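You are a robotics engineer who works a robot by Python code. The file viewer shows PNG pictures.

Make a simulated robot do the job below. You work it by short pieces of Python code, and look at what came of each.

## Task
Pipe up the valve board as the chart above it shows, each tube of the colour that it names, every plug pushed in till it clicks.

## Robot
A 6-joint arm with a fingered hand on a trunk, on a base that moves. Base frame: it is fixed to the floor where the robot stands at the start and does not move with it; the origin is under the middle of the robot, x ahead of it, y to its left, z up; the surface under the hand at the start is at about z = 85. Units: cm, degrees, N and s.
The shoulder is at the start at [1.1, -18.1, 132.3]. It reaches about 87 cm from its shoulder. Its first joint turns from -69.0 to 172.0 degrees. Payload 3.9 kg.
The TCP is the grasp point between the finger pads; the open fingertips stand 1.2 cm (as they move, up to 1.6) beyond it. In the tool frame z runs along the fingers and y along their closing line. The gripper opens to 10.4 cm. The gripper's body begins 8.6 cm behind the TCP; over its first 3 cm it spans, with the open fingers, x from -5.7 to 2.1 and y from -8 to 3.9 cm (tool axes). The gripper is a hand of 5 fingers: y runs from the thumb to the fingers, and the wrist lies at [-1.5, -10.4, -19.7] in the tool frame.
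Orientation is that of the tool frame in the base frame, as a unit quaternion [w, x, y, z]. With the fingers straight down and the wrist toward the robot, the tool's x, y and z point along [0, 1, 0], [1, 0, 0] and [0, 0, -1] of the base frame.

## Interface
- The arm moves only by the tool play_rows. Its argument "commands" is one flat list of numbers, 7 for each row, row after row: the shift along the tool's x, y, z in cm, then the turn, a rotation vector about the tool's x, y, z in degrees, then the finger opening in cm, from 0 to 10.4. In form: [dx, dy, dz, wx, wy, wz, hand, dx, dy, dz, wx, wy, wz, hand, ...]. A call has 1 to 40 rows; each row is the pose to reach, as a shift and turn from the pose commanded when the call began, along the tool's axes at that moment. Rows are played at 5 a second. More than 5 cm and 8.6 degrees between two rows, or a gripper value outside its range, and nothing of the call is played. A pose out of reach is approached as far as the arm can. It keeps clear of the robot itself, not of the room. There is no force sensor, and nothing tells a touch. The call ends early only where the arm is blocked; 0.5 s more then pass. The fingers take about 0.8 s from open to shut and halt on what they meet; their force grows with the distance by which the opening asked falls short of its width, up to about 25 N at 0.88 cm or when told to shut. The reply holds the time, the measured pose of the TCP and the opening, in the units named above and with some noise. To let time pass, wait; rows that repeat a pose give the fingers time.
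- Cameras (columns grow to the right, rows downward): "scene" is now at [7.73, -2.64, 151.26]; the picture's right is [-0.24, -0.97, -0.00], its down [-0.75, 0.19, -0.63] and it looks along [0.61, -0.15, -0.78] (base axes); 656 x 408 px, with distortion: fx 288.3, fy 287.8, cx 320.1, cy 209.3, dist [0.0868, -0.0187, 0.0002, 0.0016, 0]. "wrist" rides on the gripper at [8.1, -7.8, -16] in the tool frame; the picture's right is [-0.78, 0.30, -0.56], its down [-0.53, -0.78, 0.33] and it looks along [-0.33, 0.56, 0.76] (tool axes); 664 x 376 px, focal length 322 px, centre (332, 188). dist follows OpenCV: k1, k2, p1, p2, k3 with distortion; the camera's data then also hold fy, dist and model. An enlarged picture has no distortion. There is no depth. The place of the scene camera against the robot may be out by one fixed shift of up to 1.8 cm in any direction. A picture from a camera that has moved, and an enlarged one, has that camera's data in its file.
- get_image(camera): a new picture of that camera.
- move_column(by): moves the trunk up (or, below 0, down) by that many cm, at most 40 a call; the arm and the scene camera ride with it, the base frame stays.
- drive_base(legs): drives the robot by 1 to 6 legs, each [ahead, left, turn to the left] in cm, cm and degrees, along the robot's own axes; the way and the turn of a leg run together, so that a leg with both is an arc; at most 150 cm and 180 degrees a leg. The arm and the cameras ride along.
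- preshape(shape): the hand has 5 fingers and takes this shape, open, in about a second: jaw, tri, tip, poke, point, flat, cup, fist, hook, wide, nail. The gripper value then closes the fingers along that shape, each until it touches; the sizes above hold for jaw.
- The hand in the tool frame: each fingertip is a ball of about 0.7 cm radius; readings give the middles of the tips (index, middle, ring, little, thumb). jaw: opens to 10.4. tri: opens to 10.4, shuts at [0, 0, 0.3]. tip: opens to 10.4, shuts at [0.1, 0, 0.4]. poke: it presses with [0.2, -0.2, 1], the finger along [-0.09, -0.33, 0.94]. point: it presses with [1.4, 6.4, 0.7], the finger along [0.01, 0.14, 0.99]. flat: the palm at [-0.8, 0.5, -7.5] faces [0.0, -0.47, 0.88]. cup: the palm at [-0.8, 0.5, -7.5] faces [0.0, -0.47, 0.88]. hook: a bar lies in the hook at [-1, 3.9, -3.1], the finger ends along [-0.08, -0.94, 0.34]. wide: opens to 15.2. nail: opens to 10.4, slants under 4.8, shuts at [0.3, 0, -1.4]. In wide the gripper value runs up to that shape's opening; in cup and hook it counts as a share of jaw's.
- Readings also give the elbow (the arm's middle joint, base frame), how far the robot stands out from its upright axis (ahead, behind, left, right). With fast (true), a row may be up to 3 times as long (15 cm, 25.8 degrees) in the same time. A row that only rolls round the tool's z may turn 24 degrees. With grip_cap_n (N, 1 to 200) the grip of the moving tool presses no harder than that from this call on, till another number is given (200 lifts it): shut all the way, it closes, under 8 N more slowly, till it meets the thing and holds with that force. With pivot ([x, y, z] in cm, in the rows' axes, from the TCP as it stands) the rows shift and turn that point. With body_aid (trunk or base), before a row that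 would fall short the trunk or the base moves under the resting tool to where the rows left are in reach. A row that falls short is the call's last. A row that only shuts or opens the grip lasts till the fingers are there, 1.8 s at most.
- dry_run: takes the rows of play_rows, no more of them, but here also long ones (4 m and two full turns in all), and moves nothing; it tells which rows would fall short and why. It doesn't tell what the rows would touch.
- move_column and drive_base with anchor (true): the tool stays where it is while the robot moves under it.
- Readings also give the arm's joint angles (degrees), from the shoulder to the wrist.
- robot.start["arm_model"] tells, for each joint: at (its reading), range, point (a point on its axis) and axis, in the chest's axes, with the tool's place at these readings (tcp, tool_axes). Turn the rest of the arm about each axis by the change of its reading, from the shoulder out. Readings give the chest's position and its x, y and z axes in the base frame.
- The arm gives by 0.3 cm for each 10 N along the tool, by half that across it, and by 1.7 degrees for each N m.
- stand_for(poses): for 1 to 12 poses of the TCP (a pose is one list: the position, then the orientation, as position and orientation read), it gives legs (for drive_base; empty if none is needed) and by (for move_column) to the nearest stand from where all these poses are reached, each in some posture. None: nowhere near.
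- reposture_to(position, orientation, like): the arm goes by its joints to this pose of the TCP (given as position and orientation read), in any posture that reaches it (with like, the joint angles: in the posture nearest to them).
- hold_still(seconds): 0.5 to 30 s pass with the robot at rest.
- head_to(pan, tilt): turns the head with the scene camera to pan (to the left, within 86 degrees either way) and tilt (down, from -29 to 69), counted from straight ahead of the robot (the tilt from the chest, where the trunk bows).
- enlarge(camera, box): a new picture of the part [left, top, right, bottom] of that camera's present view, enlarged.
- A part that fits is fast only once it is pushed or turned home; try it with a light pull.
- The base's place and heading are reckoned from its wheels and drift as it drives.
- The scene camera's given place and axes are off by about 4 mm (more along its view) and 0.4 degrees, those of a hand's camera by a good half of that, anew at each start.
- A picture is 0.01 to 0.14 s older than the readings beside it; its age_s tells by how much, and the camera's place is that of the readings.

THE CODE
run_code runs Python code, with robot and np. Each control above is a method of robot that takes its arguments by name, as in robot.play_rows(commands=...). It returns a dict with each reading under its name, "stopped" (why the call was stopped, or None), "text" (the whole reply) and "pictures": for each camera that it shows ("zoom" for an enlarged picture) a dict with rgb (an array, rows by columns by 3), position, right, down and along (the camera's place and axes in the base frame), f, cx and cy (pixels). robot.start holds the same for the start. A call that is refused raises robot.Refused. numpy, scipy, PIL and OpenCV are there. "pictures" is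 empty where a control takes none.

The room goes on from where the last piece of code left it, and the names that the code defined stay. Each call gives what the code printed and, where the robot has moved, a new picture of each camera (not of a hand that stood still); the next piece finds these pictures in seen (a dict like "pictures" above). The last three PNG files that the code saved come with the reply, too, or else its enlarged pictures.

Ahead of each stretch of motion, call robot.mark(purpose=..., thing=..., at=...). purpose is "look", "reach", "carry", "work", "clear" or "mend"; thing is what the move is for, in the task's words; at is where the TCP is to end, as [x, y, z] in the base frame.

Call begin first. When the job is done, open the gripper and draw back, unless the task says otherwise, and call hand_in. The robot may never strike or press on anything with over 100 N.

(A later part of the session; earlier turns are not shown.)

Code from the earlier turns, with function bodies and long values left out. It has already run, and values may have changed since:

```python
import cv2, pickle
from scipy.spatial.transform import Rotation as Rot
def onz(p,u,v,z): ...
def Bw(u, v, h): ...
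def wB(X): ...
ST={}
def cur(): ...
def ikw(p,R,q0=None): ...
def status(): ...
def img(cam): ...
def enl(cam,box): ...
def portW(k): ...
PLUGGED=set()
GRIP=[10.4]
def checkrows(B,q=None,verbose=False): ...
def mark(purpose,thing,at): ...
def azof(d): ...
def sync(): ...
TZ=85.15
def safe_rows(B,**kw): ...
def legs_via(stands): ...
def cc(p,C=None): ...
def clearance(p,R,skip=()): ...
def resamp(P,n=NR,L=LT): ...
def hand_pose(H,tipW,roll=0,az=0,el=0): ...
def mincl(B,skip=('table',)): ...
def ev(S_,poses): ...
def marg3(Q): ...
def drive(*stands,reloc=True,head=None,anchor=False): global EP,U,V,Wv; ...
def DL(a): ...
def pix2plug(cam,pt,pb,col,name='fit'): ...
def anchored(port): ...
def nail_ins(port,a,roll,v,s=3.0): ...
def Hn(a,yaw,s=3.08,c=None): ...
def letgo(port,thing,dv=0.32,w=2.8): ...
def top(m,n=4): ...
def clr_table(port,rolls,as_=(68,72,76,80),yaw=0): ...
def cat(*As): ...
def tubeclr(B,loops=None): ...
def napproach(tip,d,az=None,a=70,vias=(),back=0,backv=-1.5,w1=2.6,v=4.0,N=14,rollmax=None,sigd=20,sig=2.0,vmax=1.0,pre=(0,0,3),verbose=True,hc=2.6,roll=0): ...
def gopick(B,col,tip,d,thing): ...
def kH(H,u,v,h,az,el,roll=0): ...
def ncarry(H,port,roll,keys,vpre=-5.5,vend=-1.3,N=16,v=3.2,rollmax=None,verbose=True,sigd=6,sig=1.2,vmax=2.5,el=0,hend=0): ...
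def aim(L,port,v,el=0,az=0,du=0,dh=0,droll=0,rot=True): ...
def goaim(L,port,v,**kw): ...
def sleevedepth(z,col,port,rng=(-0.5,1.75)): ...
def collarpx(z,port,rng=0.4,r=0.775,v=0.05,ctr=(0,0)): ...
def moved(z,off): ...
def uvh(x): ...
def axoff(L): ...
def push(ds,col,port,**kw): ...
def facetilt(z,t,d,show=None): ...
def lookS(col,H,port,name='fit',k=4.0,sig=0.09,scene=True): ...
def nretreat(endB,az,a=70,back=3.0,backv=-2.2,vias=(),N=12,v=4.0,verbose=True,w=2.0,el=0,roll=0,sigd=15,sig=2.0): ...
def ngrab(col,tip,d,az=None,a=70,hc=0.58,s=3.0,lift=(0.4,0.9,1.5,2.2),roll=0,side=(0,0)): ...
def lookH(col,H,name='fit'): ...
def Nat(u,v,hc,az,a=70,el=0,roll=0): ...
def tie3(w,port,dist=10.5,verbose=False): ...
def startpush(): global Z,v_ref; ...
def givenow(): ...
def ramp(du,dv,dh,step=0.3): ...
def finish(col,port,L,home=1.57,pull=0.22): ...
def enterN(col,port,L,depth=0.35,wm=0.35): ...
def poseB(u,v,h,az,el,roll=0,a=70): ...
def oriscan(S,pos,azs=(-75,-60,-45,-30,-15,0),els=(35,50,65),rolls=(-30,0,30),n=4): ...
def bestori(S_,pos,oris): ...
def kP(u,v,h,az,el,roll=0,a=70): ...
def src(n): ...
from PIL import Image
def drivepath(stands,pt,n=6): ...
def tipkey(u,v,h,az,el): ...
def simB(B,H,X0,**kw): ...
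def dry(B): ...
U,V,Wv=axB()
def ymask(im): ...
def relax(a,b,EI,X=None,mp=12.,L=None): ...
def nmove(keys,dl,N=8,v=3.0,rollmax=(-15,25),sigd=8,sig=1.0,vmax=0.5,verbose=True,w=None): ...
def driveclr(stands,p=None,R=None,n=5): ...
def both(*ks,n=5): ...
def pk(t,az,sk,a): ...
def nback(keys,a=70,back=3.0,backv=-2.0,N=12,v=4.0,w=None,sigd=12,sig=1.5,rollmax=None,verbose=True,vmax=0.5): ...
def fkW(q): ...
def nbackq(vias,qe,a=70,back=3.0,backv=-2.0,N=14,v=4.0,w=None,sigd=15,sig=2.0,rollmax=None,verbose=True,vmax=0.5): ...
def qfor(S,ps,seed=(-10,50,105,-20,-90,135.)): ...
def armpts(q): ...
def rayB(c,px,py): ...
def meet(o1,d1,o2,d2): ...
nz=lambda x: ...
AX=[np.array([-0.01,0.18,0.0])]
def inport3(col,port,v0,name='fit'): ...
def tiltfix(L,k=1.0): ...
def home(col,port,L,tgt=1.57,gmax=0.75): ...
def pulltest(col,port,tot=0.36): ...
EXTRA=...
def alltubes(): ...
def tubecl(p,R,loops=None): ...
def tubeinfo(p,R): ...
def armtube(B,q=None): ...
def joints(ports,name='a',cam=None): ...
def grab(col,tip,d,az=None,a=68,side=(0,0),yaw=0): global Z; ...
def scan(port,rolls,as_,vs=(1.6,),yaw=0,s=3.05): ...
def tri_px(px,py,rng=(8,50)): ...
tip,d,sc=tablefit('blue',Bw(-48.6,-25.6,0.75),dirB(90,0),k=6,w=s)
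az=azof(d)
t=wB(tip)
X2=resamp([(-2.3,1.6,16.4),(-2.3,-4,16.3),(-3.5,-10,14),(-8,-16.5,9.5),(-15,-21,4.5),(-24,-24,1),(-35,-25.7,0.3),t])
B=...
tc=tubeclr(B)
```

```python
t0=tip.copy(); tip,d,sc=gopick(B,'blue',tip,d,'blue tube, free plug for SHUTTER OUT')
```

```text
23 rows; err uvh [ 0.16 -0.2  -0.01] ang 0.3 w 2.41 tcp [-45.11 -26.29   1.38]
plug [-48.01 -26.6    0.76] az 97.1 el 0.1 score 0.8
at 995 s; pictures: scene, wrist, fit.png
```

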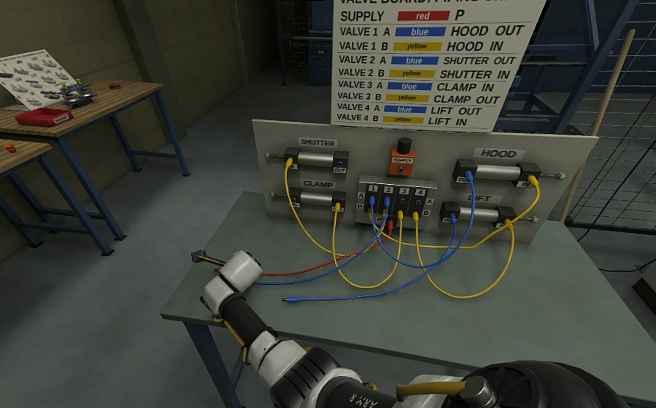

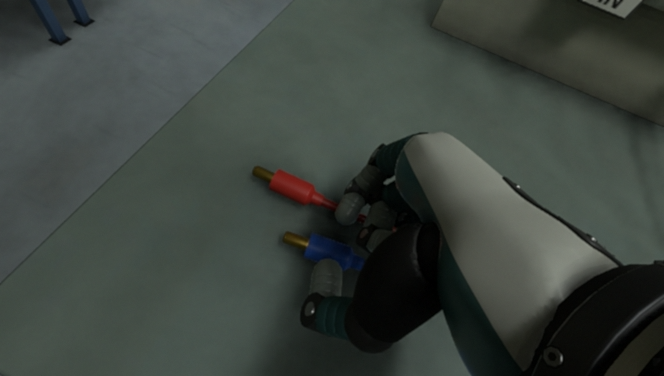

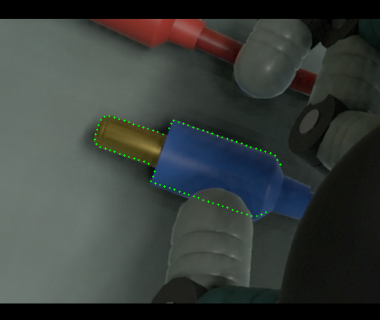

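```python
H=grab('blue',tip,d,az=azof(d)-2,a=66,side=(-0.25,-0.15),yaw=-2)
```

```text
997.8 [ 2.57 -0.1  -1.47 -1.5   0.28  0.24] 1.25 hc 0.74
998.5 [ 2.5  -0.07 -1.47 -1.66  0.28  0.18] 1.11 hc 0.75
999.8 [ 2.48 -0.1  -1.47 -1.54  0.26  0.27] 0.92 hc 2.5
t 999.8 s 3.02 a 69.1 yaw -3.9 pts 61 face 3.9 54 gap 2.48
at 1000 s; pictures: scene, wrist, a.png, fit.png
```

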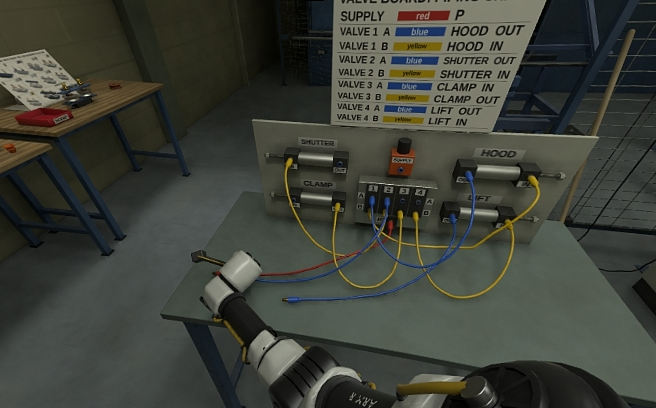

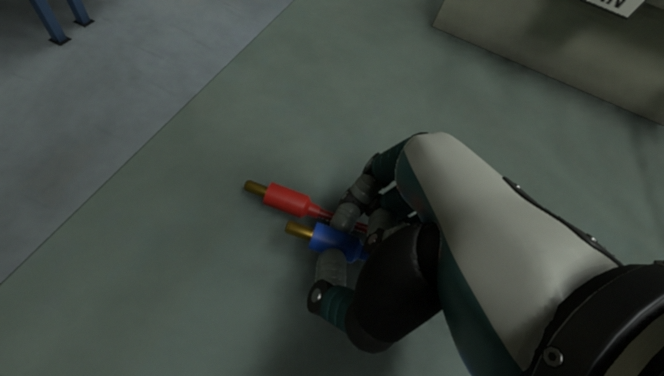

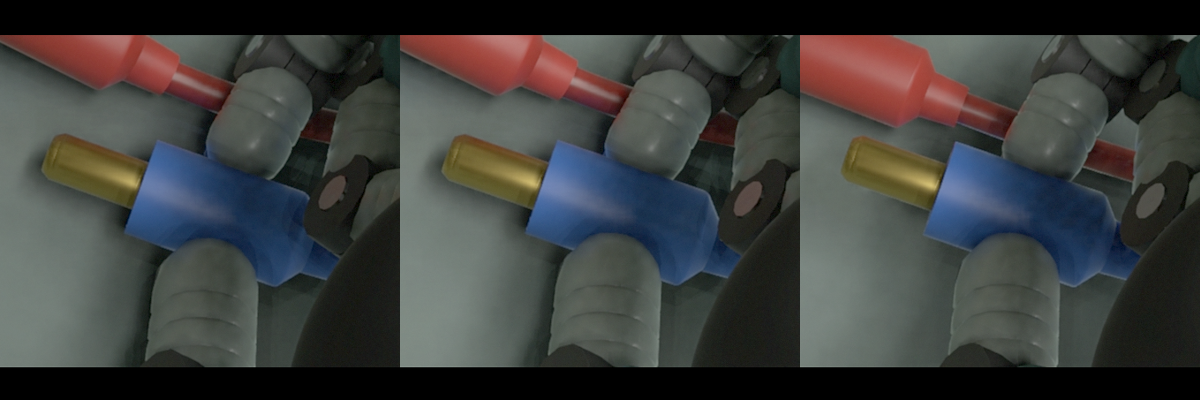

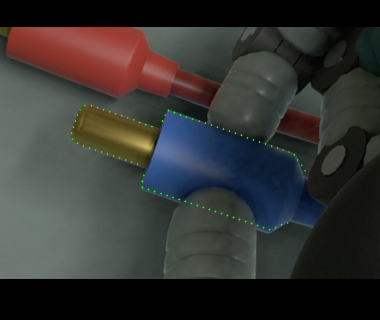

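```python
port='SHUT_OUT'; X2=EXTRA.pop('T2'); Hm=Hn(72,-3,s=3.02,c=H[0]-3.02*H[1])
ks=[(-45,-25,12,85,25,5),(-37,-24,25,55,30,20),(-25,-17,32,18,14,45)]
B,A=ncarry(Hm,port,66,[kH(Hm,*k) for k in ks],vpre=-4,vend=-1.2,hend=0.3,N=20,rollmax=(-10,70),vmax=3.5,sig=1.2,sigd=10); print(dry(B)); print(tubeclr(B)); print(armtube(B))
o=simB(B,H,X2[::-1].copy(),mu=0.6,fixtail=anchored('2A'))
for X in o[::2]: print(X[:,1].min().round(1),np.linalg.norm(X[:,None]-EXTRA['T4'][None,-12:],axis=2).min().round(1),X[5:-4:5].round(0).astype(int).tolist())
print(clearance(*hand_pose(Hm,portW(port)+1.6*V,roll=66),skip=('port'+port,)))
```

```text
[-45. -26.   1.] az 98 el 6 roll 0 [ 30.   1.  53. -18. -44.  65.] det -0.95
[-44. -26.   6.] az 88 el 17 roll 6 [ 26.   4.  69.  -9. -52.  72.] det -1.16
[-42. -25.  11.] az 79 el 25 roll 13 [ 23.   8.  82.   0. -61.  80.] det -1.21
[-40. -25.  16.] az 69 el 29 roll 22 [ 20.  14.  93.   9. -70.  91.] det -1.12
[-37. -25.  20.] az 59 el 29 roll 30 [ 19.  21. 102.  17. -79. 103.] det -0.95
[-34. -24.  24.] az 47 el 26 roll 37 [ 20.  29. 108.  25. -88. 117.] det -0.78
[-30. -22.  27.] az 36 el 21 roll 42 [ 21.  37. 110.  32. -95. 131.] det -0.63
[-26. -20.  29.] az 26 el 16 roll 45 [ 24.  45. 109.  39. -99. 141.] det -0.55
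[-23. -16.  29.] az 17 el 10 roll 50 [ 26.  50. 101.  46. -99. 147.] det -0.58
[-21. -11.  28.] az 8 el 5 roll 57 [ 29.  53.  89.  53. -93. 149.] det -0.67
[-19.  -7.  27.] az 0 el 0 roll 66 [ 33.  55.  75.  60. -86. 149.] det -0.7
23 {'margin': 15.2, 'maxstep': 8.2, 'arm_clear': 19.1, 'q': array([ 43.,  50.,  62.,  53., -87., 140.])} (3.5, 'knob', 'cam') tubes 6.3
ok
[14.7, 13.8, 12.5, 11.3, 10.1, 9.2, 7.9, 7.3, 6.8, 6.3, 6.3, 7.0, 7.7, 9.0, 9.9, 10.2, 10.4, 11.0, 11.6, 10.3, 9.4, 9.1, 8.9]
[16.1, 15.7, 15.4, 15.2, 15.4, 15.9, 17.0, 18.5, 20.3, 22.3, 23.9, 25.4, 26.9, 28.2, 28.7, 28.3, 27.5, 26.9, 26.6, 25.6, 24.7, 24.3, 24.1]
-26.1 5.4 [[-38, -25, 3], [-28, -24, 1], [-18, -22, 1], [-10, -18, 5], [-5, -13, 11]]
-26.0 4.9 [[-35, -26, 10], [-27, -25, 4], [-18, -22, 1], [-10, -18, 4], [-4, -12, 11]]
-28.7 5.5 [[-30, -28, 19], [-24, -29, 12], [-16, -26, 6], [-9, -20, 6], [-4, -13, 11]]
-29.1 7.5 [[-23, -25, 27], [-19, -29, 18], [-14, -28, 10], [-7, -21, 8], [-3, -13, 12]]
-26.0 7.5 [[-19, -18, 27], [-18, -24, 19], [-14, -26, 11], [-7, -21, 7], [-3, -13, 11]]
-22.6 7.9 [[-18, -11, 26], [-18, -19, 19], [-15, -23, 11], [-7, -20, 7], [-3, -13, 11]]
[(1.0, 'chart', 'cam'), (1.6, 'SHUT', 0)]
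at 1000 s; pictures: scene, wrist
```

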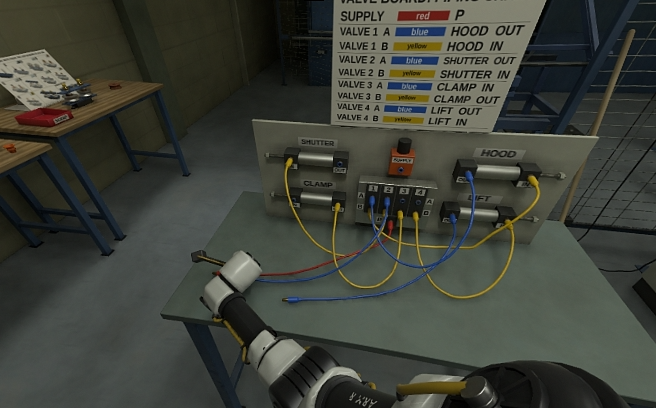

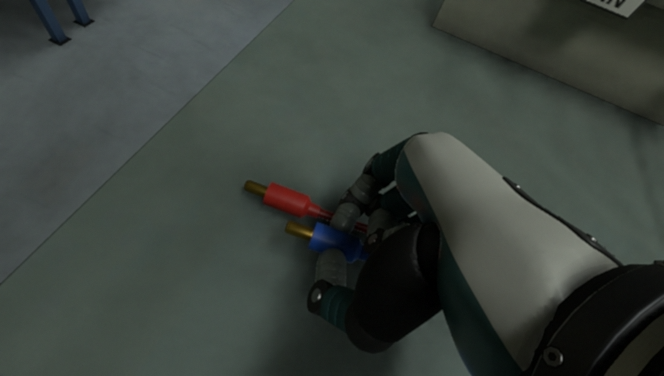

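```python
mark('carry','blue tube plug to SHUTTER OUT',B[-1,:3]); r=safe_rows(B,grip_cap_n=20); print(r.get('stopped')); L=lookS('blue',Hm,port)
p,R=cur(); print('hand pitch',round(np.degrees(np.arccos(R[:,2]@V)),1),[clearance(p+L['off']+(portW(port)+v_*V-L['tip']),R,skip=('port'+port,))[0] for v_ in (0.4,1.6)])
```

```text
23 rows; err uvh [0.12 0.11 0.18] ang 0.44 w 0.84 tcp [-18.57  -3.88  27.05]
None
t 1004.8 s 2.95 a 73.2 yaw -2.6 pts [68, 14] REL [ 0.1  -0.73  0.22] az -1.1 el 0.5 gap 2.39 
   mono [ 0.11 -0.73  0.24] face 6.7 73 (sil 12.5 ) axoff [-0.03  0.07  0.13] off [ 0.13  0.2  -0.11] [('SHUT_OUT', 0.93, 0.2)]
hand pitch 72.0 [(2.4, 'chart', 'cam'), (1.2, 'chart', 'cam')]
at 1005 s; pictures: scene, wrist, fit.png
```

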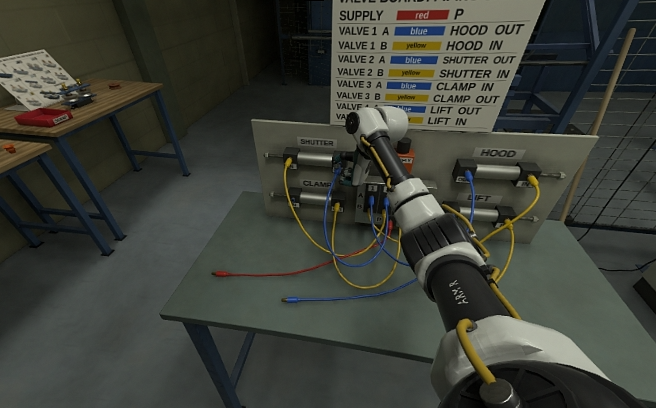

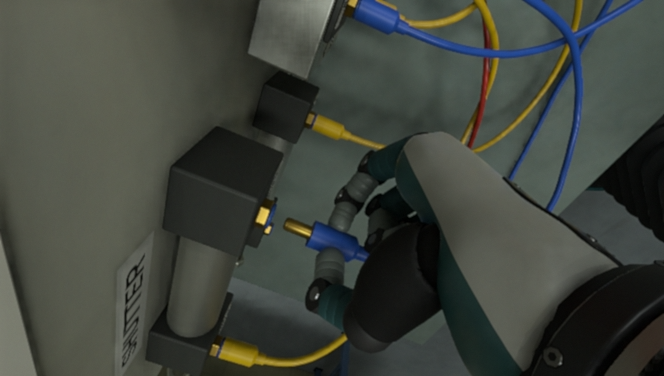

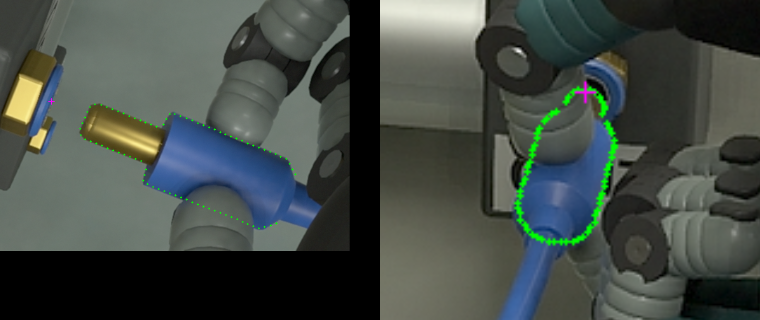

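```python
AX[0]=np.array([-0.03,0.08,0.12]); L['rel']=np.array([0.05,-0.73,0.18]); mark('work','blue tube plug into SHUTTER OUT',cur()[0]+2.4*V); L,ok=enterN('blue',port,L,depth=0.38); print(ok,givenow())
if ok and givenow()<0.25 and L['good'][0]>30: L,ok=home('blue',port,L); print(ok)
```

```text
t 1006.0 depth (0.33, 0.61) off [ 0.07  0.07 -0.07] 1 cmd 1.11 moved 1.31 pinch [ 0.09 -2.5   0.14] [ 2.39 -0.12 -1.29 -1.57  0.53  0.4 ]
   depth 0.31 az -0.9 el 0.5 a 73.0 pts 50 face 7.0 73 fit 6.9 axis at pinch [ 0.01 -2.49  0.02]
True -0.20006160425919317
t 1007.2 depth (0.98, 0.75) off [ 0.04  0.13 -0.04] 1 cmd 2.1 moved 1.96 pinch [ 0.16 -1.89  0.26] [ 2.41 -0.12 -1.46 -1.57  0.39  0.4 ]
   depth 1.01 az -0.5 el -1.9 a 71.8 pts 40 face 5.2 73 fit 5.0 axis at pinch [ 0.09 -1.88  0.14]
   give 0.14 s 2.89
t 1008.7 depth (1.53, 0.7) off [0. 0. 0.] 0 cmd 3.23 moved 2.62 pinch [ 0.07 -1.44  0.22] [ 2.42 -0.12 -1.46 -1.69  0.39  0.24]
   depth 1.5 az -0.5 el -0.2 a 72.6 pts 35 face 6.6 73 fit 6.4 axis at pinch [-0.01 -1.43  0.1 ]
   give 0.61 s 2.93
True
at 1009 s; pictures: scene, wrist, a.png, fit.png
```

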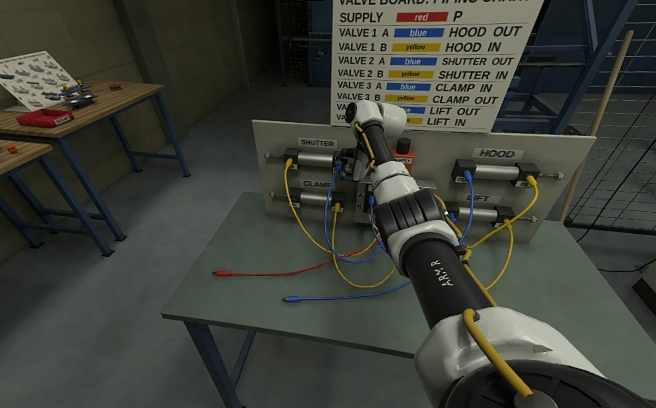

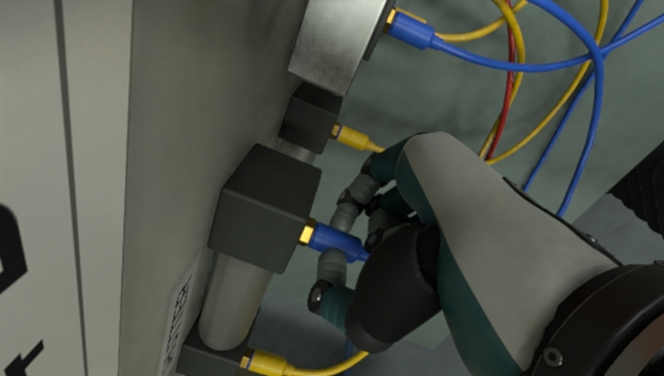

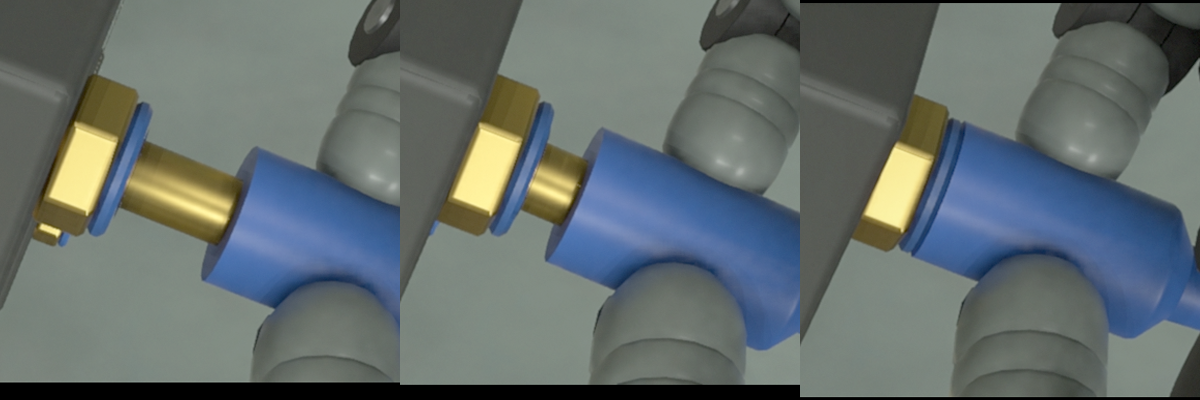

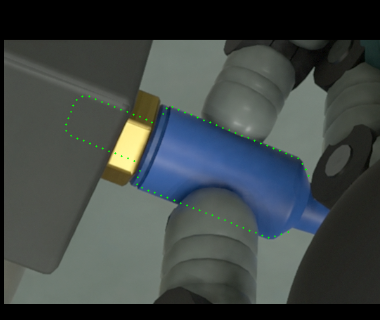

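```python
pulltest('blue',port,0.36); joints(['SHUT_OUT','SHUT_IN','CLAMP_OUT','1A'])
```

```text
t 1009.6 depth (1.64, 0.65) off [0. 0. 0.] 0 cmd 2.26 moved 2.67 pinch [ 0.02 -1.37  0.18] [ 2.47 -0.07 -1.29 -1.59  0.36  0.26]
pull give -0.4
camera at [-5.6  1.7 41.2]
at 1010 s; pictures: scene, wrist, a.png
```

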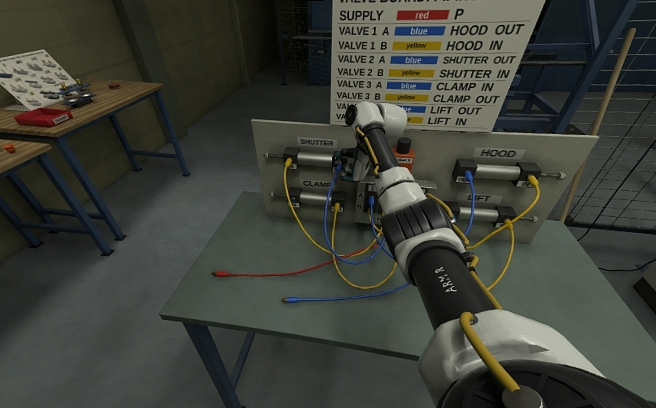

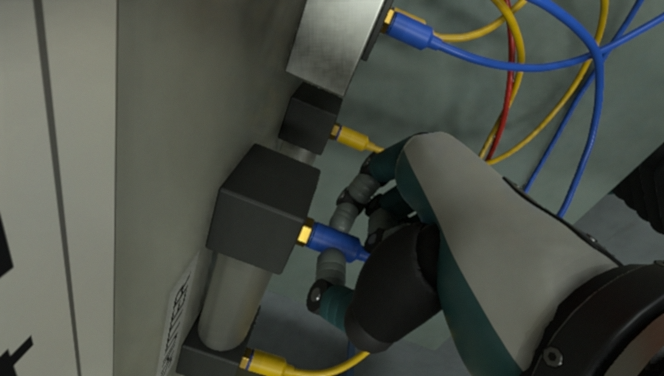

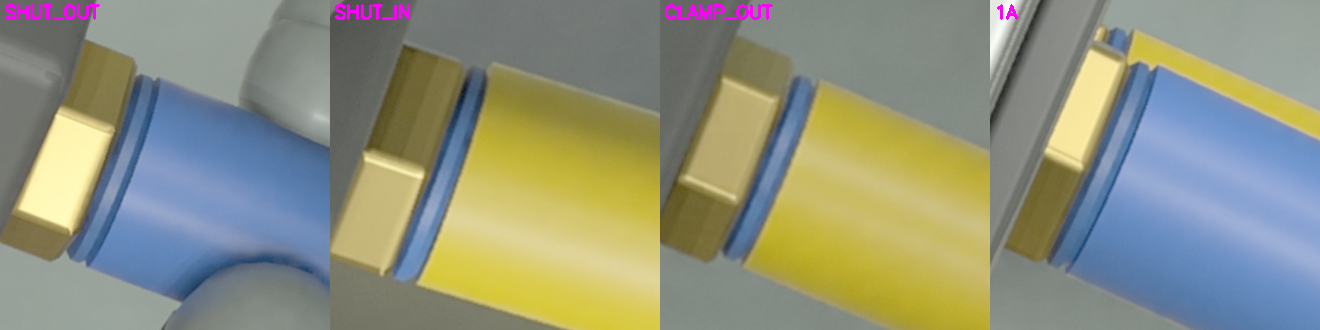

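```python
PLUGGED.add('SHUT_OUT')
scan('CLAMP_IN',(-70,-60,-50,-40,-30,-20,-10,0),(62,66,70,74)); print('entry'); scan('CLAMP_IN',(-70,-60,-50,-40,-30,-20,-10,0),(70,74),vs=(0.4,))
for r_ in (-50,-40,-30,-20,-10): print(r_,tubeinfo(*nail_ins('CLAMP_IN',68,r_,1.6))[:1],end=' ')
print(); scan('3A',(20,26,32,38,44,50,56),(66,70,74)); scan('4A',(20,26,32,38,44,50,56),(66,70,74))
for r_ in (32,44,50): print(r_,tubeinfo(*nail_ins('3A',70,r_,1.6))[:2],tubeinfo(*nail_ins('4A',70,r_,1.6))[:2])
s=img('scene'); Image.fromarray((255*(s['rgb']/255.)**0.6).astype(np.uint8)).resize((1312,816),Image.LANCZOS).save('a.png')
```

```text
CLAMP_IN 62 -70:1.5able/11 -60:1.7LAMP/0 -50:1.7LAMP/0 -40:1.7LAMP/0 -30:1.7LAMP/0 -20:1.2Trod/cam -10:1.2Trod/cam 0:1.4Trod/cam
CLAMP_IN 66 -70:1.7able/11 -60:1.7LAMP/0 -50:1.7LAMP/0 -40:1.7LAMP/5 -30:1.7LAMP/5 -20:0.3Trod/cam -10:0.0Trod/cam 0:0.5Trod/cam
CLAMP_IN 70 -70:1.7LAMP/0 -60:1.7LAMP/0 -50:1.7LAMP/5 -40:1.7LAMP/5 -30:1.7LAMP/5 -20:0.6Trod/cam -10:0.0Trod/cam 0:0.0Trod/cam
CLAMP_IN 74 -70:1.7LAMP/0 -60:1.7LAMP/5 -50:1.7LAMP/5 -40:1.6LAMP/5 -30:1.2oard/cam -20:0.1Trod/cam -10:0.0Trod/cam 0:0.0Trod/cam
entry
CLAMP_IN 70 -70:2.0able/11 -60:2.9LAMP/5 -50:2.9LAMP/5 -40:2.9LAMP/5 -30:2.9LAMP/5 -20:0.6Trod/cam -10:0.0Trod/cam 0:0.2Trod/cam
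CLAMP_IN 74 -70:2.1able/11 -60:2.9LAMP/5 -50:2.9LAMP/5 -40:2.8LAMP/5 -30:2.4oard/cam -20:0.8Trod/cam -10:0.0Trod/cam 0:0.0Trod/cam
-50 [(6.4, '2B', 18, [-30, -12, 22])] -40 [(5.7, '2B', 18, [-30, -12, 22])] -30 [(5.2, '2B', 18, [-30, -12, 22])] -20 [(4.2, '2B', 8, [-32, -9, 25])] -10 [(2.8, '2B', 8, [-32, -9, 25])] 
3A 66 20:0.0knob/cam 26:0.0knob/cam 32:0.4knob/cam 38:1.0rt4A/5 44:0.9rt4B/5 50:0.8rt4B/5 56:0.4rt4B/6
3A 70 20:0.0knob/cam 26:0.0knob/cam 32:0.2knob/cam 38:1.0pply/cam 44:0.9rt4B/5 50:0.8rt4B/5 56:0.5rt4B/6
3A 74 20:0.0knob/cam 26:0.0knob/cam 32:0.0knob/cam 38:0.8oard/cam 44:0.8oard/cam 50:0.8oard/cam 56:0.5rt4B/6
4A 66 20:0.6pply/cam 26:1.4rt3A/1 32:1.6rt3A/1 38:1.8fold/5 44:1.7rt4B/4 50:1.4rt4B/5 56:1.0rt4B/5
4A 70 20:0.4pply/cam 26:1.3rt3A/1 32:1.6rt3A/1 38:1.8fold/5 44:1.7rt4B/4 50:1.4rt4B/5 56:0.8HOOD/cam
4A 74 20:0.1pply/cam 26:0.8hart/cam 32:0.8oard/cam 38:0.8oard/cam 44:0.8oard/cam 50:0.8oard/cam 56:0.1_OUT/9
32 [(1.8, '2A', 1, [-2, -2, 16]), (2.2, '4B', 5, [7, -2, 12])] [(2.9, '4B', 4, [7, -2, 12]), (4.0, '1A', 8, [17, -7, 25])]
44 [(1.8, '4B', 5, [7, -2, 12]), (2.5, '2A', 0, [-2, -2, 16])] [(2.4, '1A', 8, [17, -7, 25]), (2.5, '4B', 4, [7, -2, 12])]
50 [(1.6, '4B', 6, [7, -2, 12]), (2.3, '3B', 5, [2, -2, 12])] [(1.6, '1A', 9, [17, -6, 27]), (2.3, '4B', 5, [7, -2, 12])]
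at 1010 s; pictures: a.png
```

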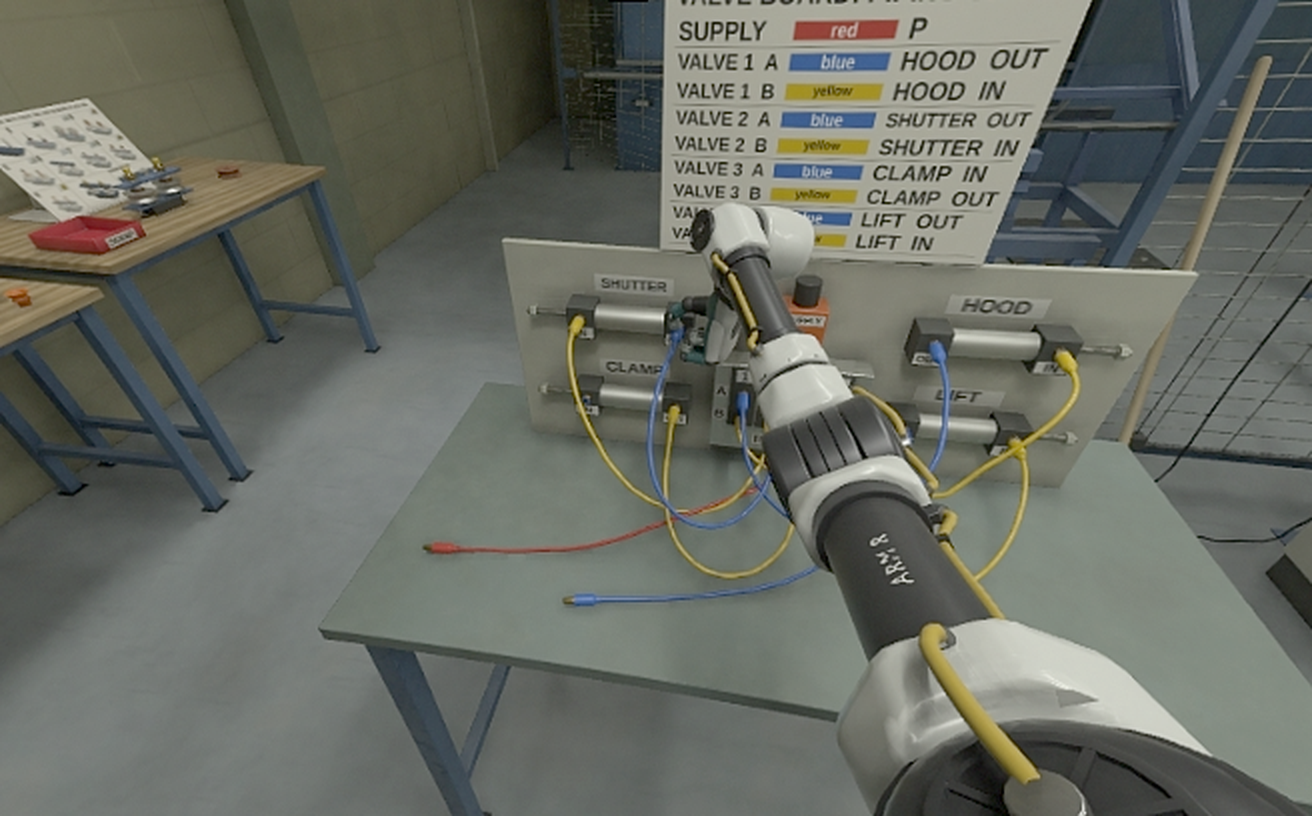

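```python
s=img('scene'); c=cc(s); print([k for k in ST]); print({k:ST[k] for k in ST if 'out' in k.lower() or 'stand' in k.lower()})
def floorpt(s,px,py,z=0):
    x=cv2.undistortPoints(np.array([[[px,py]]],float),np.array([[288.3,0,320.1],[0,287.8,209.3],[0,0,1]]),np.array([0.0868,-0.0187,0.0002,0.0016,0]))[0,0]; dr=np.array(s['along'])+x[0]*np.array(s['right'])+x[1]*np.array(s['down']); o=np.array(s['position']); return wB(o+dr*(z-o[2])/dr[2])[:2].round(0)
for nm,px in dict(leg1=(186,175),leg2=(120,237),leg3=(107,254),pillar=(187,134),post=(284,84)).items(): print(nm,floorpt(s,*px))
for nm,px in dict(t1=(161,85),t2=(58,135),t3=(50,146)).items(): print(nm,floorpt(s,*px,z=85))
Ss=np.array([(u,v,h,z) for u in range(-100,-79,4) for v in range(0,49,6) for h in range(-120,-29,10) for z in (134.8,)]); Ss=Ss[(np.hypot(Ss[:,0]+55,Ss[:,1]-17)>=34)&(Ss[:,0]<-82)]
M,Q=ev(Ss,[poseB(-30.5,15,h_,-90,0,0,80) for h_ in (0.6,6)]+[poseB(-33,17,25,-90,0,0,70)]); m=M.min(0)
for i in np.argsort(-m)[:8]: print(Ss[i,:3],M[:,i].round(0),Q[0,i].round(0))
```

```text
['position', 'orientation', 'grip_width', 'joint angles', 'chest position', 'chest axes', 'robot x, y, heading', 'fingertips', 'elbow', 'stands out', 'clock', 'head pan, tilt', 'trunk travel left (down, up)']
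{'stands out': [58.5, 31.9, 29.1, 68.8]}
leg1 [-186.  152.]
leg2 [-187.   61.]
leg3 [-184.   44.]
pillar [-235.  244.]
post [-173.  483.]
t1 [-181.  154.]
t2 [-178.   54.]
t3 [-170.   42.]
[-88.  48. -90.] [19. 18. 14.] [ 36.   0.  39. -39. -71. 105.]
[-92.  36. -80.] [21. 21. 11.] [ 40.  -2.  33. -41. -76. 116.]
[-88.  42. -90.] [17. 17. 11.] [ 36.  -6.  39. -44. -74. 109.]
[-92.  48. -80.] [21. 18. 10.] [ 38.   9.  35. -32. -71. 108.]
[-92.  42. -80.] [21. 19. 10.] [ 38.   3.  36. -37. -74. 112.]
[-84.  48. -90.] [10.  9. 11.] [ 27.  -0.  56. -38. -76. 101.]
[-84.  42. -90.] [9. 9. 9.] [ 26.  -7.  56. -44. -78. 104.]
[-88.  36. -80.] [12. 12.  9.] [ 29.  -3.  51. -41. -82. 111.]
at 1010 s; pictures: none, as the robot has not moved
```

```python
letgo('SHUT_OUT','blue tube plug in SHUTTER OUT',dv=0.3,w=2.5)
SF=(-91,42,-82,134.8); qe=qfor(SF,poseB(-42,22,24,-90,12,0,80),seed=(25,5,90,-35,-95,105.)); print(qe.round(0),marg3(qe[None]),wB(fkW(qe)[0]))
B=nbackq([kP(-15,-12,33,10,10,50,70),kP(-24,-26,33,30,22,25,70)],qe,a=70,back=3.0,backv=-2.0,N=16,vmax=2.5); print(armtube(B)); print([clearance(b[:3],Rot.from_quat(b[3:7]).as_matrix(),skip=('portSHUT_OUT',))[0] for b in B[:4]])
st=[(-80,-82,45),(-112,-10,-20)]
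print(drivepath(st,wB(B[-1,:3]),4)); print(legs_via(st))
```

```text
[  22.  -15.  106.  -57. -104.   83.] [4.83] [-30.31 -36.42  22.56]
[-16.  -4.  28.] az 1 el -3 roll 66 [ 38.  55.  67.  59. -87. 142.] det -0.67
[-16.  -8.  30.] az 11 el 9 roll 43 [ 32.  52.  86.  39. -97. 138.] det -0.66
[-18. -12.  32.] az 19 el 19 roll 26 [  26.   47.  101.   19. -102.  133.] det -0.58
[-20. -16.  32.] az 27 el 26 roll 16 [  22.   36.  111.   -0. -103.  126.] det -0.58
[-23. -21.  32.] az 31 el 29 roll 11 [  21.   24.  116.  -17. -103.  117.] det -0.63
[-25. -25.  31.] az 34 el 28 roll 8 [  22.   11.  117.  -31. -103.  107.] det -0.72
[-27. -28.  29.] az 38 el 20 roll 5 [  24.    1.  113.  -42. -103.   97.] det -0.85
[-30. -32.  26.] az 42 el 12 roll 2 [  25.   -8.  108.  -50. -103.   89.] det -0.97
[-30. -36.  23.] az 46 el 2 roll 0 [  22.  -15.  106.  -57. -104.   83.] det -1.0
18 {'margin': 8.1, 'maxstep': 13.0, 'arm_clear': 25.9, 'q': array([  22.,  -15.,  106.,  -57., -104.,   83.])} (2.5, 'portSHUT_OUT', 4) tubes [0.9, 2.0, 2.5, 2.8, 3.4, 4.2, 5.2, 6.3, 7.4, 9.2, 11.5, 13.8, 15.3, 16.1, 17.0, 18.0, 18.6, 18.9] would fall short: row 16, 17, 18 (row 16: the arm would meet the robot's body; short by 1.2 cm and 2.0 degrees; no clear posture reaches the last pose from here; it does with the base 7.1 cm ahead and
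[17.2, 19.0, 19.9, 20.6, 21.5, 22.5, 23.6, 24.6, 25.8, 27.3, 29.1, 31.4, 33.8, 35.4, 36.4, 37.0, 37.1, 37.2]
[(1.9, 'chart', 'cam'), (3.2, 'knob', 'cam'), (5.0, 'chart', 'cam'), (6.3, 'SHUT', 4)]
[[ -27.2  -85.9   51.4  -46.1  -35.7]
 [ -44.9  -85.2   49.2  -61.9  -34.4]
 [ -62.5  -83.9   47.1  -77.6  -32.5]
 [ -80.   -82.    45.   -93.2  -30. ]
 [ -95.5  -68.2   28.8  -93.6  -14.6]
 [-106.5  -50.7   12.5  -89.7    0.3]
 [-112.1  -30.7   -3.8  -81.8   13.5]
 [-112.   -10.   -20.   -70.5   24. ]]
[[55.941890438826306, 43.091960980015145, -8.4685554163392], [81.52119096753898, 16.53010078186705, -65.0]]
at 1012 s; pictures: scene, wrist
```

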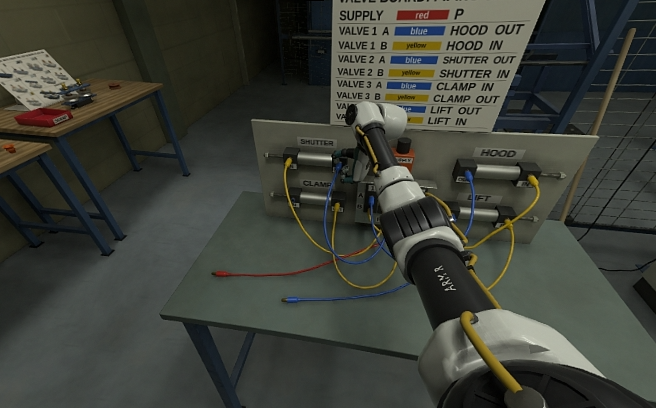

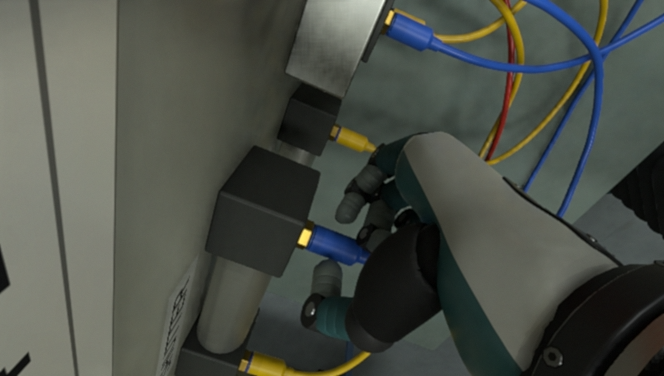

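```python
qe=np.array([24,8,104,-30,-100,104.]); pe,Re=fkW(qe); print(wB(pe),azof(Re@DL(70)),np.degrees(np.arcsin((Re@DL(70))[2])))
B=nbackq([kP(-15,-12,33,10,10,50,70),kP(-19,-22,32,25,20,25,70)],qe,a=70,back=3.2,backv=-2.0,N=14,vmax=2.5,verbose=False); print(armtube(B))
st=[(-80,-84,45),(-114,-12,-15)]; dc=driveclr(st,B[-1,:3],Rot.from_quat(B[-1,3:7]).as_matrix(),n=5); print(dc)
print(drivepath(st+[(-106,30,-55),SF[:3]],wB(B[-1,:3]),3)[-7:])
```

```text
[-28.16 -24.23  24.44] 37.82149292631731 17.311560701893868
15 {'margin': 11.8, 'maxstep': 12.3, 'arm_clear': 25.8, 'q': array([  24.,    8.,  104.,  -30., -100.,  104.])} (2.9, 'portSHUT_OUT', 4) tubes [0.9, 2.0, 2.7, 3.1, 3.9, 5.0, 6.1, 7.1, 8.1, 9.2, 9.8, 9.6, 9.7, 9.9, 9.6] ok
[17.2, 18.9, 20.2, 21.1, 22.2, 23.4, 24.7, 25.8, 26.8, 28.2, 28.8, 28.9, 29.1, 29.0, 28.9]
[([-40.4, -24.2], (18.0, 'portSHUT_IN'), 11.7), ([-52.7, -23.7], (22.3, 'portSHUT_IN'), 19.3), ([-64.9, -22.9], (27.4, 'SHUTrod'), 29.5), ([-77.1, -21.8], (34.7, 'SHUTrod'), 40.5), ([-89.3, -20.3], (44.0, 'SHUTrod'), 51.9), ([-88.5, -8.9], (38.9, 'board'), 49.5), ([-85.3, 2.1], (33.3, 'board'), 46.2), ([-79.9, 12.2], (28.1, 'board'), 42.6), ([-72.5, 20.9], (23.2, 'board'), 39.1), ([-63.5, 27.9], (20.1, 'board'), 35.9)]
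[[-114.   -12.   -15.   -63.5   27.9]
 [-114.6    2.5  -28.3  -56.3   29.7]
 [-111.9   16.8  -41.7  -48.9   29.8]
 [-106.    30.   -55.   -41.6   28.1]
 [-101.7   34.8  -64.   -38.4   22.8]
 [ -96.6   38.8  -73.   -36.    17.1]
 [ -91.    42.   -82.   -34.5   11.1]]
at 1012 s; pictures: scene, wrist
```

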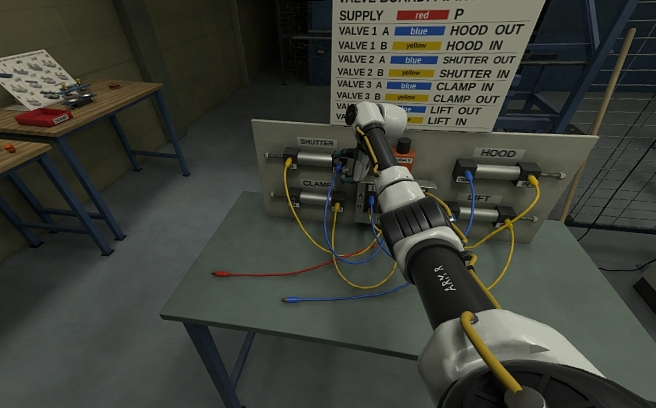

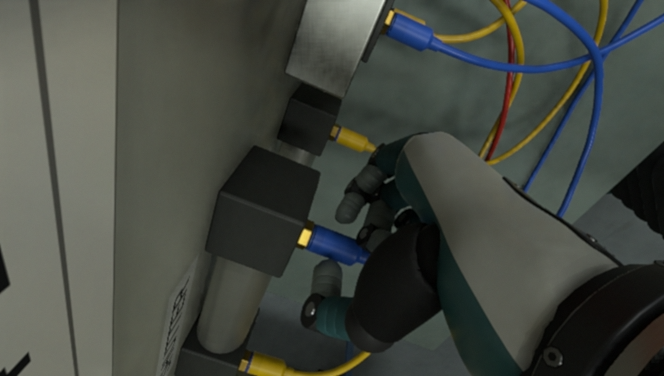

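```python
mark('clear','blue tube plug in SHUTTER OUT',B[-1,:3]); r=safe_rows(B); assert not r.get('stopped')
st=[(-78,-85,45),(-113,-35,0)]; print(drivepath(st,wB(cur()[0]),3))
mark('reach','blue tube behind the board, for CLAMP IN',Bw(-30.5,15,1)); drive(*st,head=(-48,42)); status()
s=img('scene'); Image.fromarray((255*(s['rgb']/255.)**0.6).astype(np.uint8)).resize((1312,816),Image.LANCZOS).save('a.png')
```

```text
15 rows; err uvh [ 0.13 -0.14  0.03] ang 0.28 w 2.48 tcp [-28.02 -24.38  24.47]
[[ -32.4  -86.7   50.6  -47.8  -24.4]
 [ -55.2  -86.4   47.8  -67.5  -23.4]
 [ -78.   -85.    45.   -87.2  -21.4]
 [ -93.9  -71.6   30.   -86.4   -7.8]
 [-105.9  -54.6   15.   -82.1    5.1]
 [-113.   -35.     0.   -74.6   16.5]]
stand [-112.17  -35.73    0.17  134.9 ]
t 1025.7 tcp B [-73.73  16.03  24.38] q [  24.3    8.   104.5  -29.9 -100.8  103.5] w 2.48 stand [-112.17  -35.73    0.17  134.9 ]
at 1026 s; pictures: scene, wrist, a.png
```

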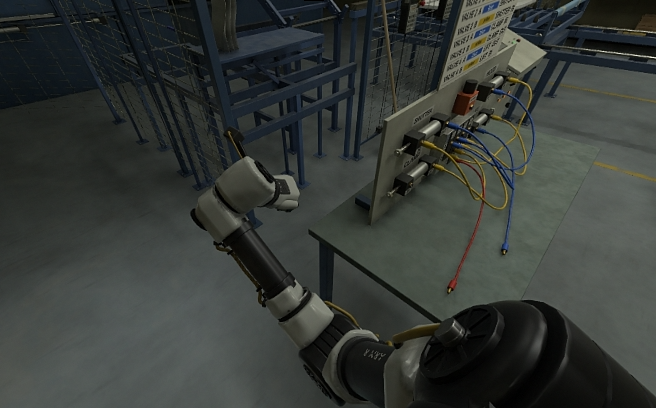

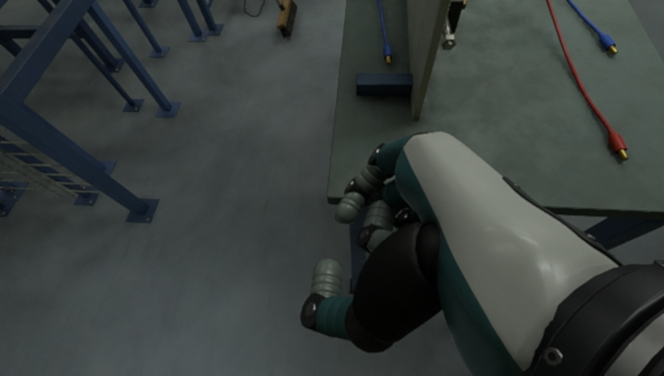

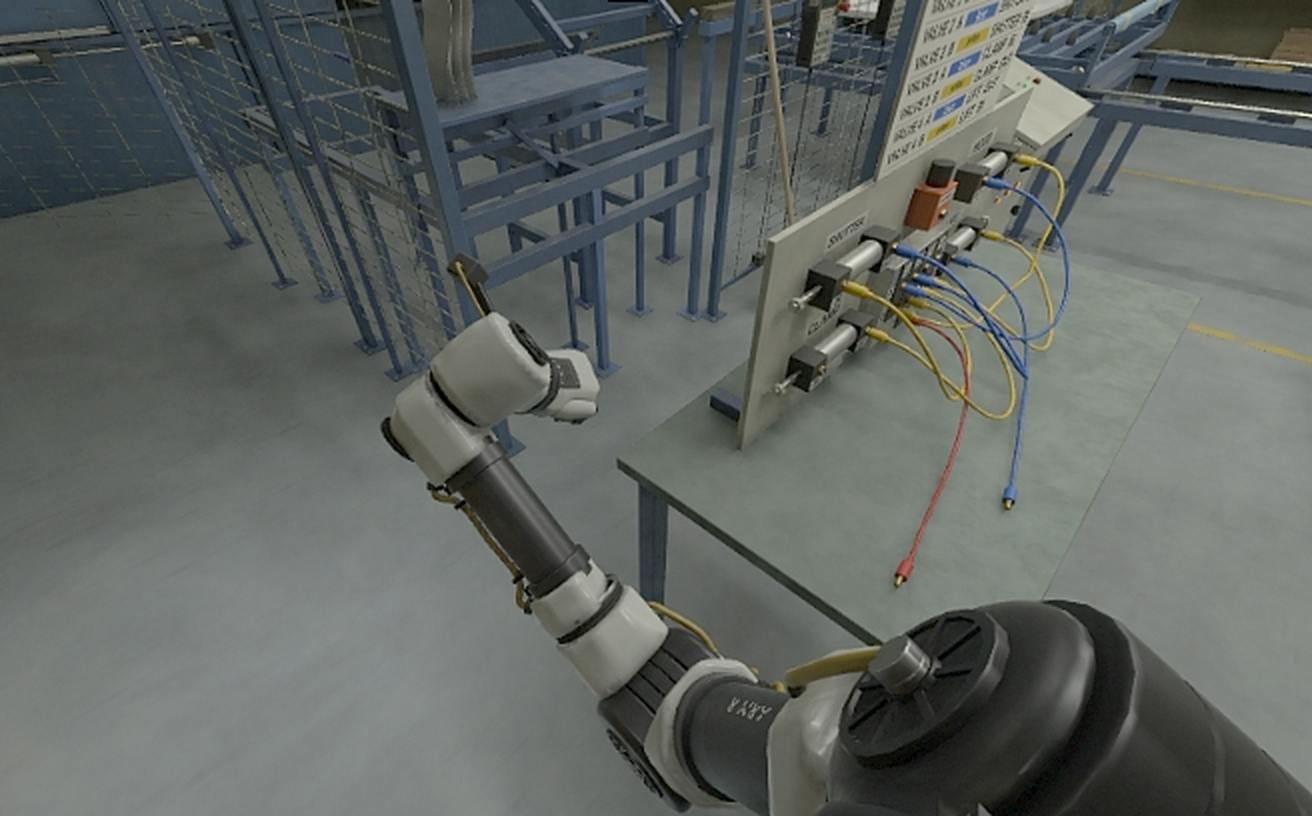

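```python
w=sync(); c=cc(w); s=img('scene')
for nm,px,z_ in (('post',(143,210),0),('post2',(168,108),0),('post3',(88,197),0),('brush',(285,30),0),('benchcorner',(329,196),TZ),('foot tl',(356,84),TZ+2.2),('foot tr',(412,84),TZ+2.2),('foot bl',(356,95),TZ),('foot back',(358,73),TZ+2.2),('board front',(421,119),TZ),('board back',(411,117),TZ),('red tip',(625,158),TZ+.75)): print(nm,wB(onz(c,*px,z_))[:2].round(1))
print('scene: post',floorpt(s,253,221),floorpt(s,302,185),floorpt(s,350,158),'corner',floorpt(s,308,231,TZ),'board',floorpt(s,370,224,TZ),'red',floorpt(s,449,293,TZ+.75))
tip,d,sc=pix2plug('wrist',(388,62),(387,48),'blue')
z=enl('wrist',[300.,0.,500.,130.]); Image.fromarray((255*(z['rgb']/255.)**0.6).astype(np.uint8)).save('a.png')
```

```text
post [-26.  113.2]
post2 [ 34.8 121. ]
post3 [-20.6 142.9]
brush [99.2 65. ]
benchcorner [-58.   18.9]
foot tl [-37.1  15.6]
foot tr [-37.1   6. ]
foot bl [-37.5  15.6]
foot back [-34.4  15.3]
board front [-42.9   4.4]
board back [-42.5   6.1]
red tip [-50.4 -24.5]
scene: post [-22. 115.] [ 36. 119.] [ 99. 115.] corner [-58.  18.] board [-41.   5.] red [-49. -26.]
plug [-30.35   9.73   0.73] az 94.8 el -0.7 score 0.91
at 1026 s; pictures: fit.png, a.png
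```

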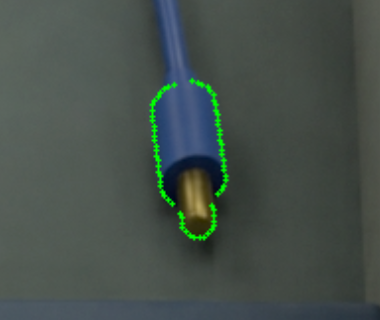

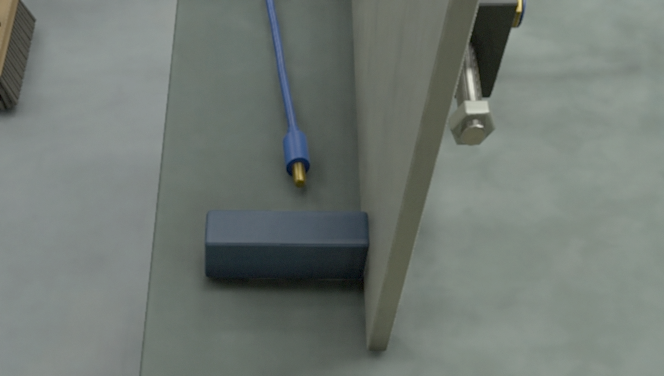

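```python
import time
status()
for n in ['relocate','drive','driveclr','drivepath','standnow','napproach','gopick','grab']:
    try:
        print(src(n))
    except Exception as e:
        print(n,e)
```

```text
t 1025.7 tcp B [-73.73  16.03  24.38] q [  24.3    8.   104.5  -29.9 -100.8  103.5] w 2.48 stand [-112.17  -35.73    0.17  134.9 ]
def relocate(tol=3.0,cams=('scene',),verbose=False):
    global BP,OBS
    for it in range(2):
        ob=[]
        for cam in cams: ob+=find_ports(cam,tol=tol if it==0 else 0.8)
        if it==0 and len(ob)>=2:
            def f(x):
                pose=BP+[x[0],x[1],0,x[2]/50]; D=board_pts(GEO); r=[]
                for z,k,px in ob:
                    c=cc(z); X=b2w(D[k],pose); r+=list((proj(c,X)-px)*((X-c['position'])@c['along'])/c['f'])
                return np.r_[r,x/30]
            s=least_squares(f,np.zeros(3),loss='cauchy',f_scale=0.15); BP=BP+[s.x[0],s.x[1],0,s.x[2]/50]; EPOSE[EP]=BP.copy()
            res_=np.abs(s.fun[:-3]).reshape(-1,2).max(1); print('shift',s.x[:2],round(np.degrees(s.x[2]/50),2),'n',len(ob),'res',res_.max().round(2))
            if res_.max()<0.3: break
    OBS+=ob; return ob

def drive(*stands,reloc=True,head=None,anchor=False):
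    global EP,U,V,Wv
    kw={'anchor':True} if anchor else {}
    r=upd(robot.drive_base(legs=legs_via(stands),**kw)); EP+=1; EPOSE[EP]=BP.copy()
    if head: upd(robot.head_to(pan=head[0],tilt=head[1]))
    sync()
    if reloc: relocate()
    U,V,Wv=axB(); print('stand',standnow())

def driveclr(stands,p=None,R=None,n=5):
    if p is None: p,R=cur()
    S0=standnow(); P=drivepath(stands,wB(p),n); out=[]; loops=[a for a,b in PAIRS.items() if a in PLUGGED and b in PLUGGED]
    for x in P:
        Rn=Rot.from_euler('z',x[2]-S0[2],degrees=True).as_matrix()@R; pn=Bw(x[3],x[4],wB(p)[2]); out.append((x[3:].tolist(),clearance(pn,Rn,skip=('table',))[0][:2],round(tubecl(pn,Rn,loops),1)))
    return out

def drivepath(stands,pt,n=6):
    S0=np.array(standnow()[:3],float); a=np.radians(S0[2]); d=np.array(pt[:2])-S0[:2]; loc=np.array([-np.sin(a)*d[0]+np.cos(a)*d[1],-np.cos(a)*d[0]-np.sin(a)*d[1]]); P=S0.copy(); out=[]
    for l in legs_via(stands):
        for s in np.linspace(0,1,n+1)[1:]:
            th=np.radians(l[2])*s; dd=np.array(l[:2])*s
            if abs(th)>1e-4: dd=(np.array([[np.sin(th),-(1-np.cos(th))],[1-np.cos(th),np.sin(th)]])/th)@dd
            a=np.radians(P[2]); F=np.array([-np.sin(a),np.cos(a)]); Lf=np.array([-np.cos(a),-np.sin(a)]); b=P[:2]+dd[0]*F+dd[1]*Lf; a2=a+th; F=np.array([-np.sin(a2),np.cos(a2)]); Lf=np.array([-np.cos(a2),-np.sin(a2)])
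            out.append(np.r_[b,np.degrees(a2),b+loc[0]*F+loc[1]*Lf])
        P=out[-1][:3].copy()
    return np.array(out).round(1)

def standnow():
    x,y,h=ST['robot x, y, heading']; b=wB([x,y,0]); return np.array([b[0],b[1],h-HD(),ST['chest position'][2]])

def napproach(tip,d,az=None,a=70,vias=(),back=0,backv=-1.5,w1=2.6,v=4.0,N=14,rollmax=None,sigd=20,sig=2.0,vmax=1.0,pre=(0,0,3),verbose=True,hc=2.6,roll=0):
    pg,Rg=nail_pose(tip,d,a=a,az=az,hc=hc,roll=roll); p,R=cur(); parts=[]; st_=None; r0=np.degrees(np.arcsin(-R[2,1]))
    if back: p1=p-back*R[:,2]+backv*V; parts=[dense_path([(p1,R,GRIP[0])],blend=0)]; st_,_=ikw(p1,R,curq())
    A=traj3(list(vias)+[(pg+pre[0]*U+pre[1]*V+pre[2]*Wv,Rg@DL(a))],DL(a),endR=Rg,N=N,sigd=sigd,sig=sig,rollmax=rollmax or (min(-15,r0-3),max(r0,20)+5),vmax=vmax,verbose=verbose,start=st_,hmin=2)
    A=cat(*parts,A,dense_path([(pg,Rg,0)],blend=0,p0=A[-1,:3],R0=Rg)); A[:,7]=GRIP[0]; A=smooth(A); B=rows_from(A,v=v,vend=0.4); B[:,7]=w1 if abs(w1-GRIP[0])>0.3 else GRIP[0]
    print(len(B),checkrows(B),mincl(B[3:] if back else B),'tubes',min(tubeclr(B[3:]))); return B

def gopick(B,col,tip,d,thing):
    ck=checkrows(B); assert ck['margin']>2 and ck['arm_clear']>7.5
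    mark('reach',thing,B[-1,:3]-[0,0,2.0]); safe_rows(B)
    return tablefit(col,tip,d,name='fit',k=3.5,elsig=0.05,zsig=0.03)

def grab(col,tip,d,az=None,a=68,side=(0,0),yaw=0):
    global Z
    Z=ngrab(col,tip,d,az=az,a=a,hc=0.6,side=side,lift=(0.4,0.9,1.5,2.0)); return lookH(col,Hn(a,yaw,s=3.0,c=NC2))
at 1026 s; pictures: none, as the robot has not moved
```

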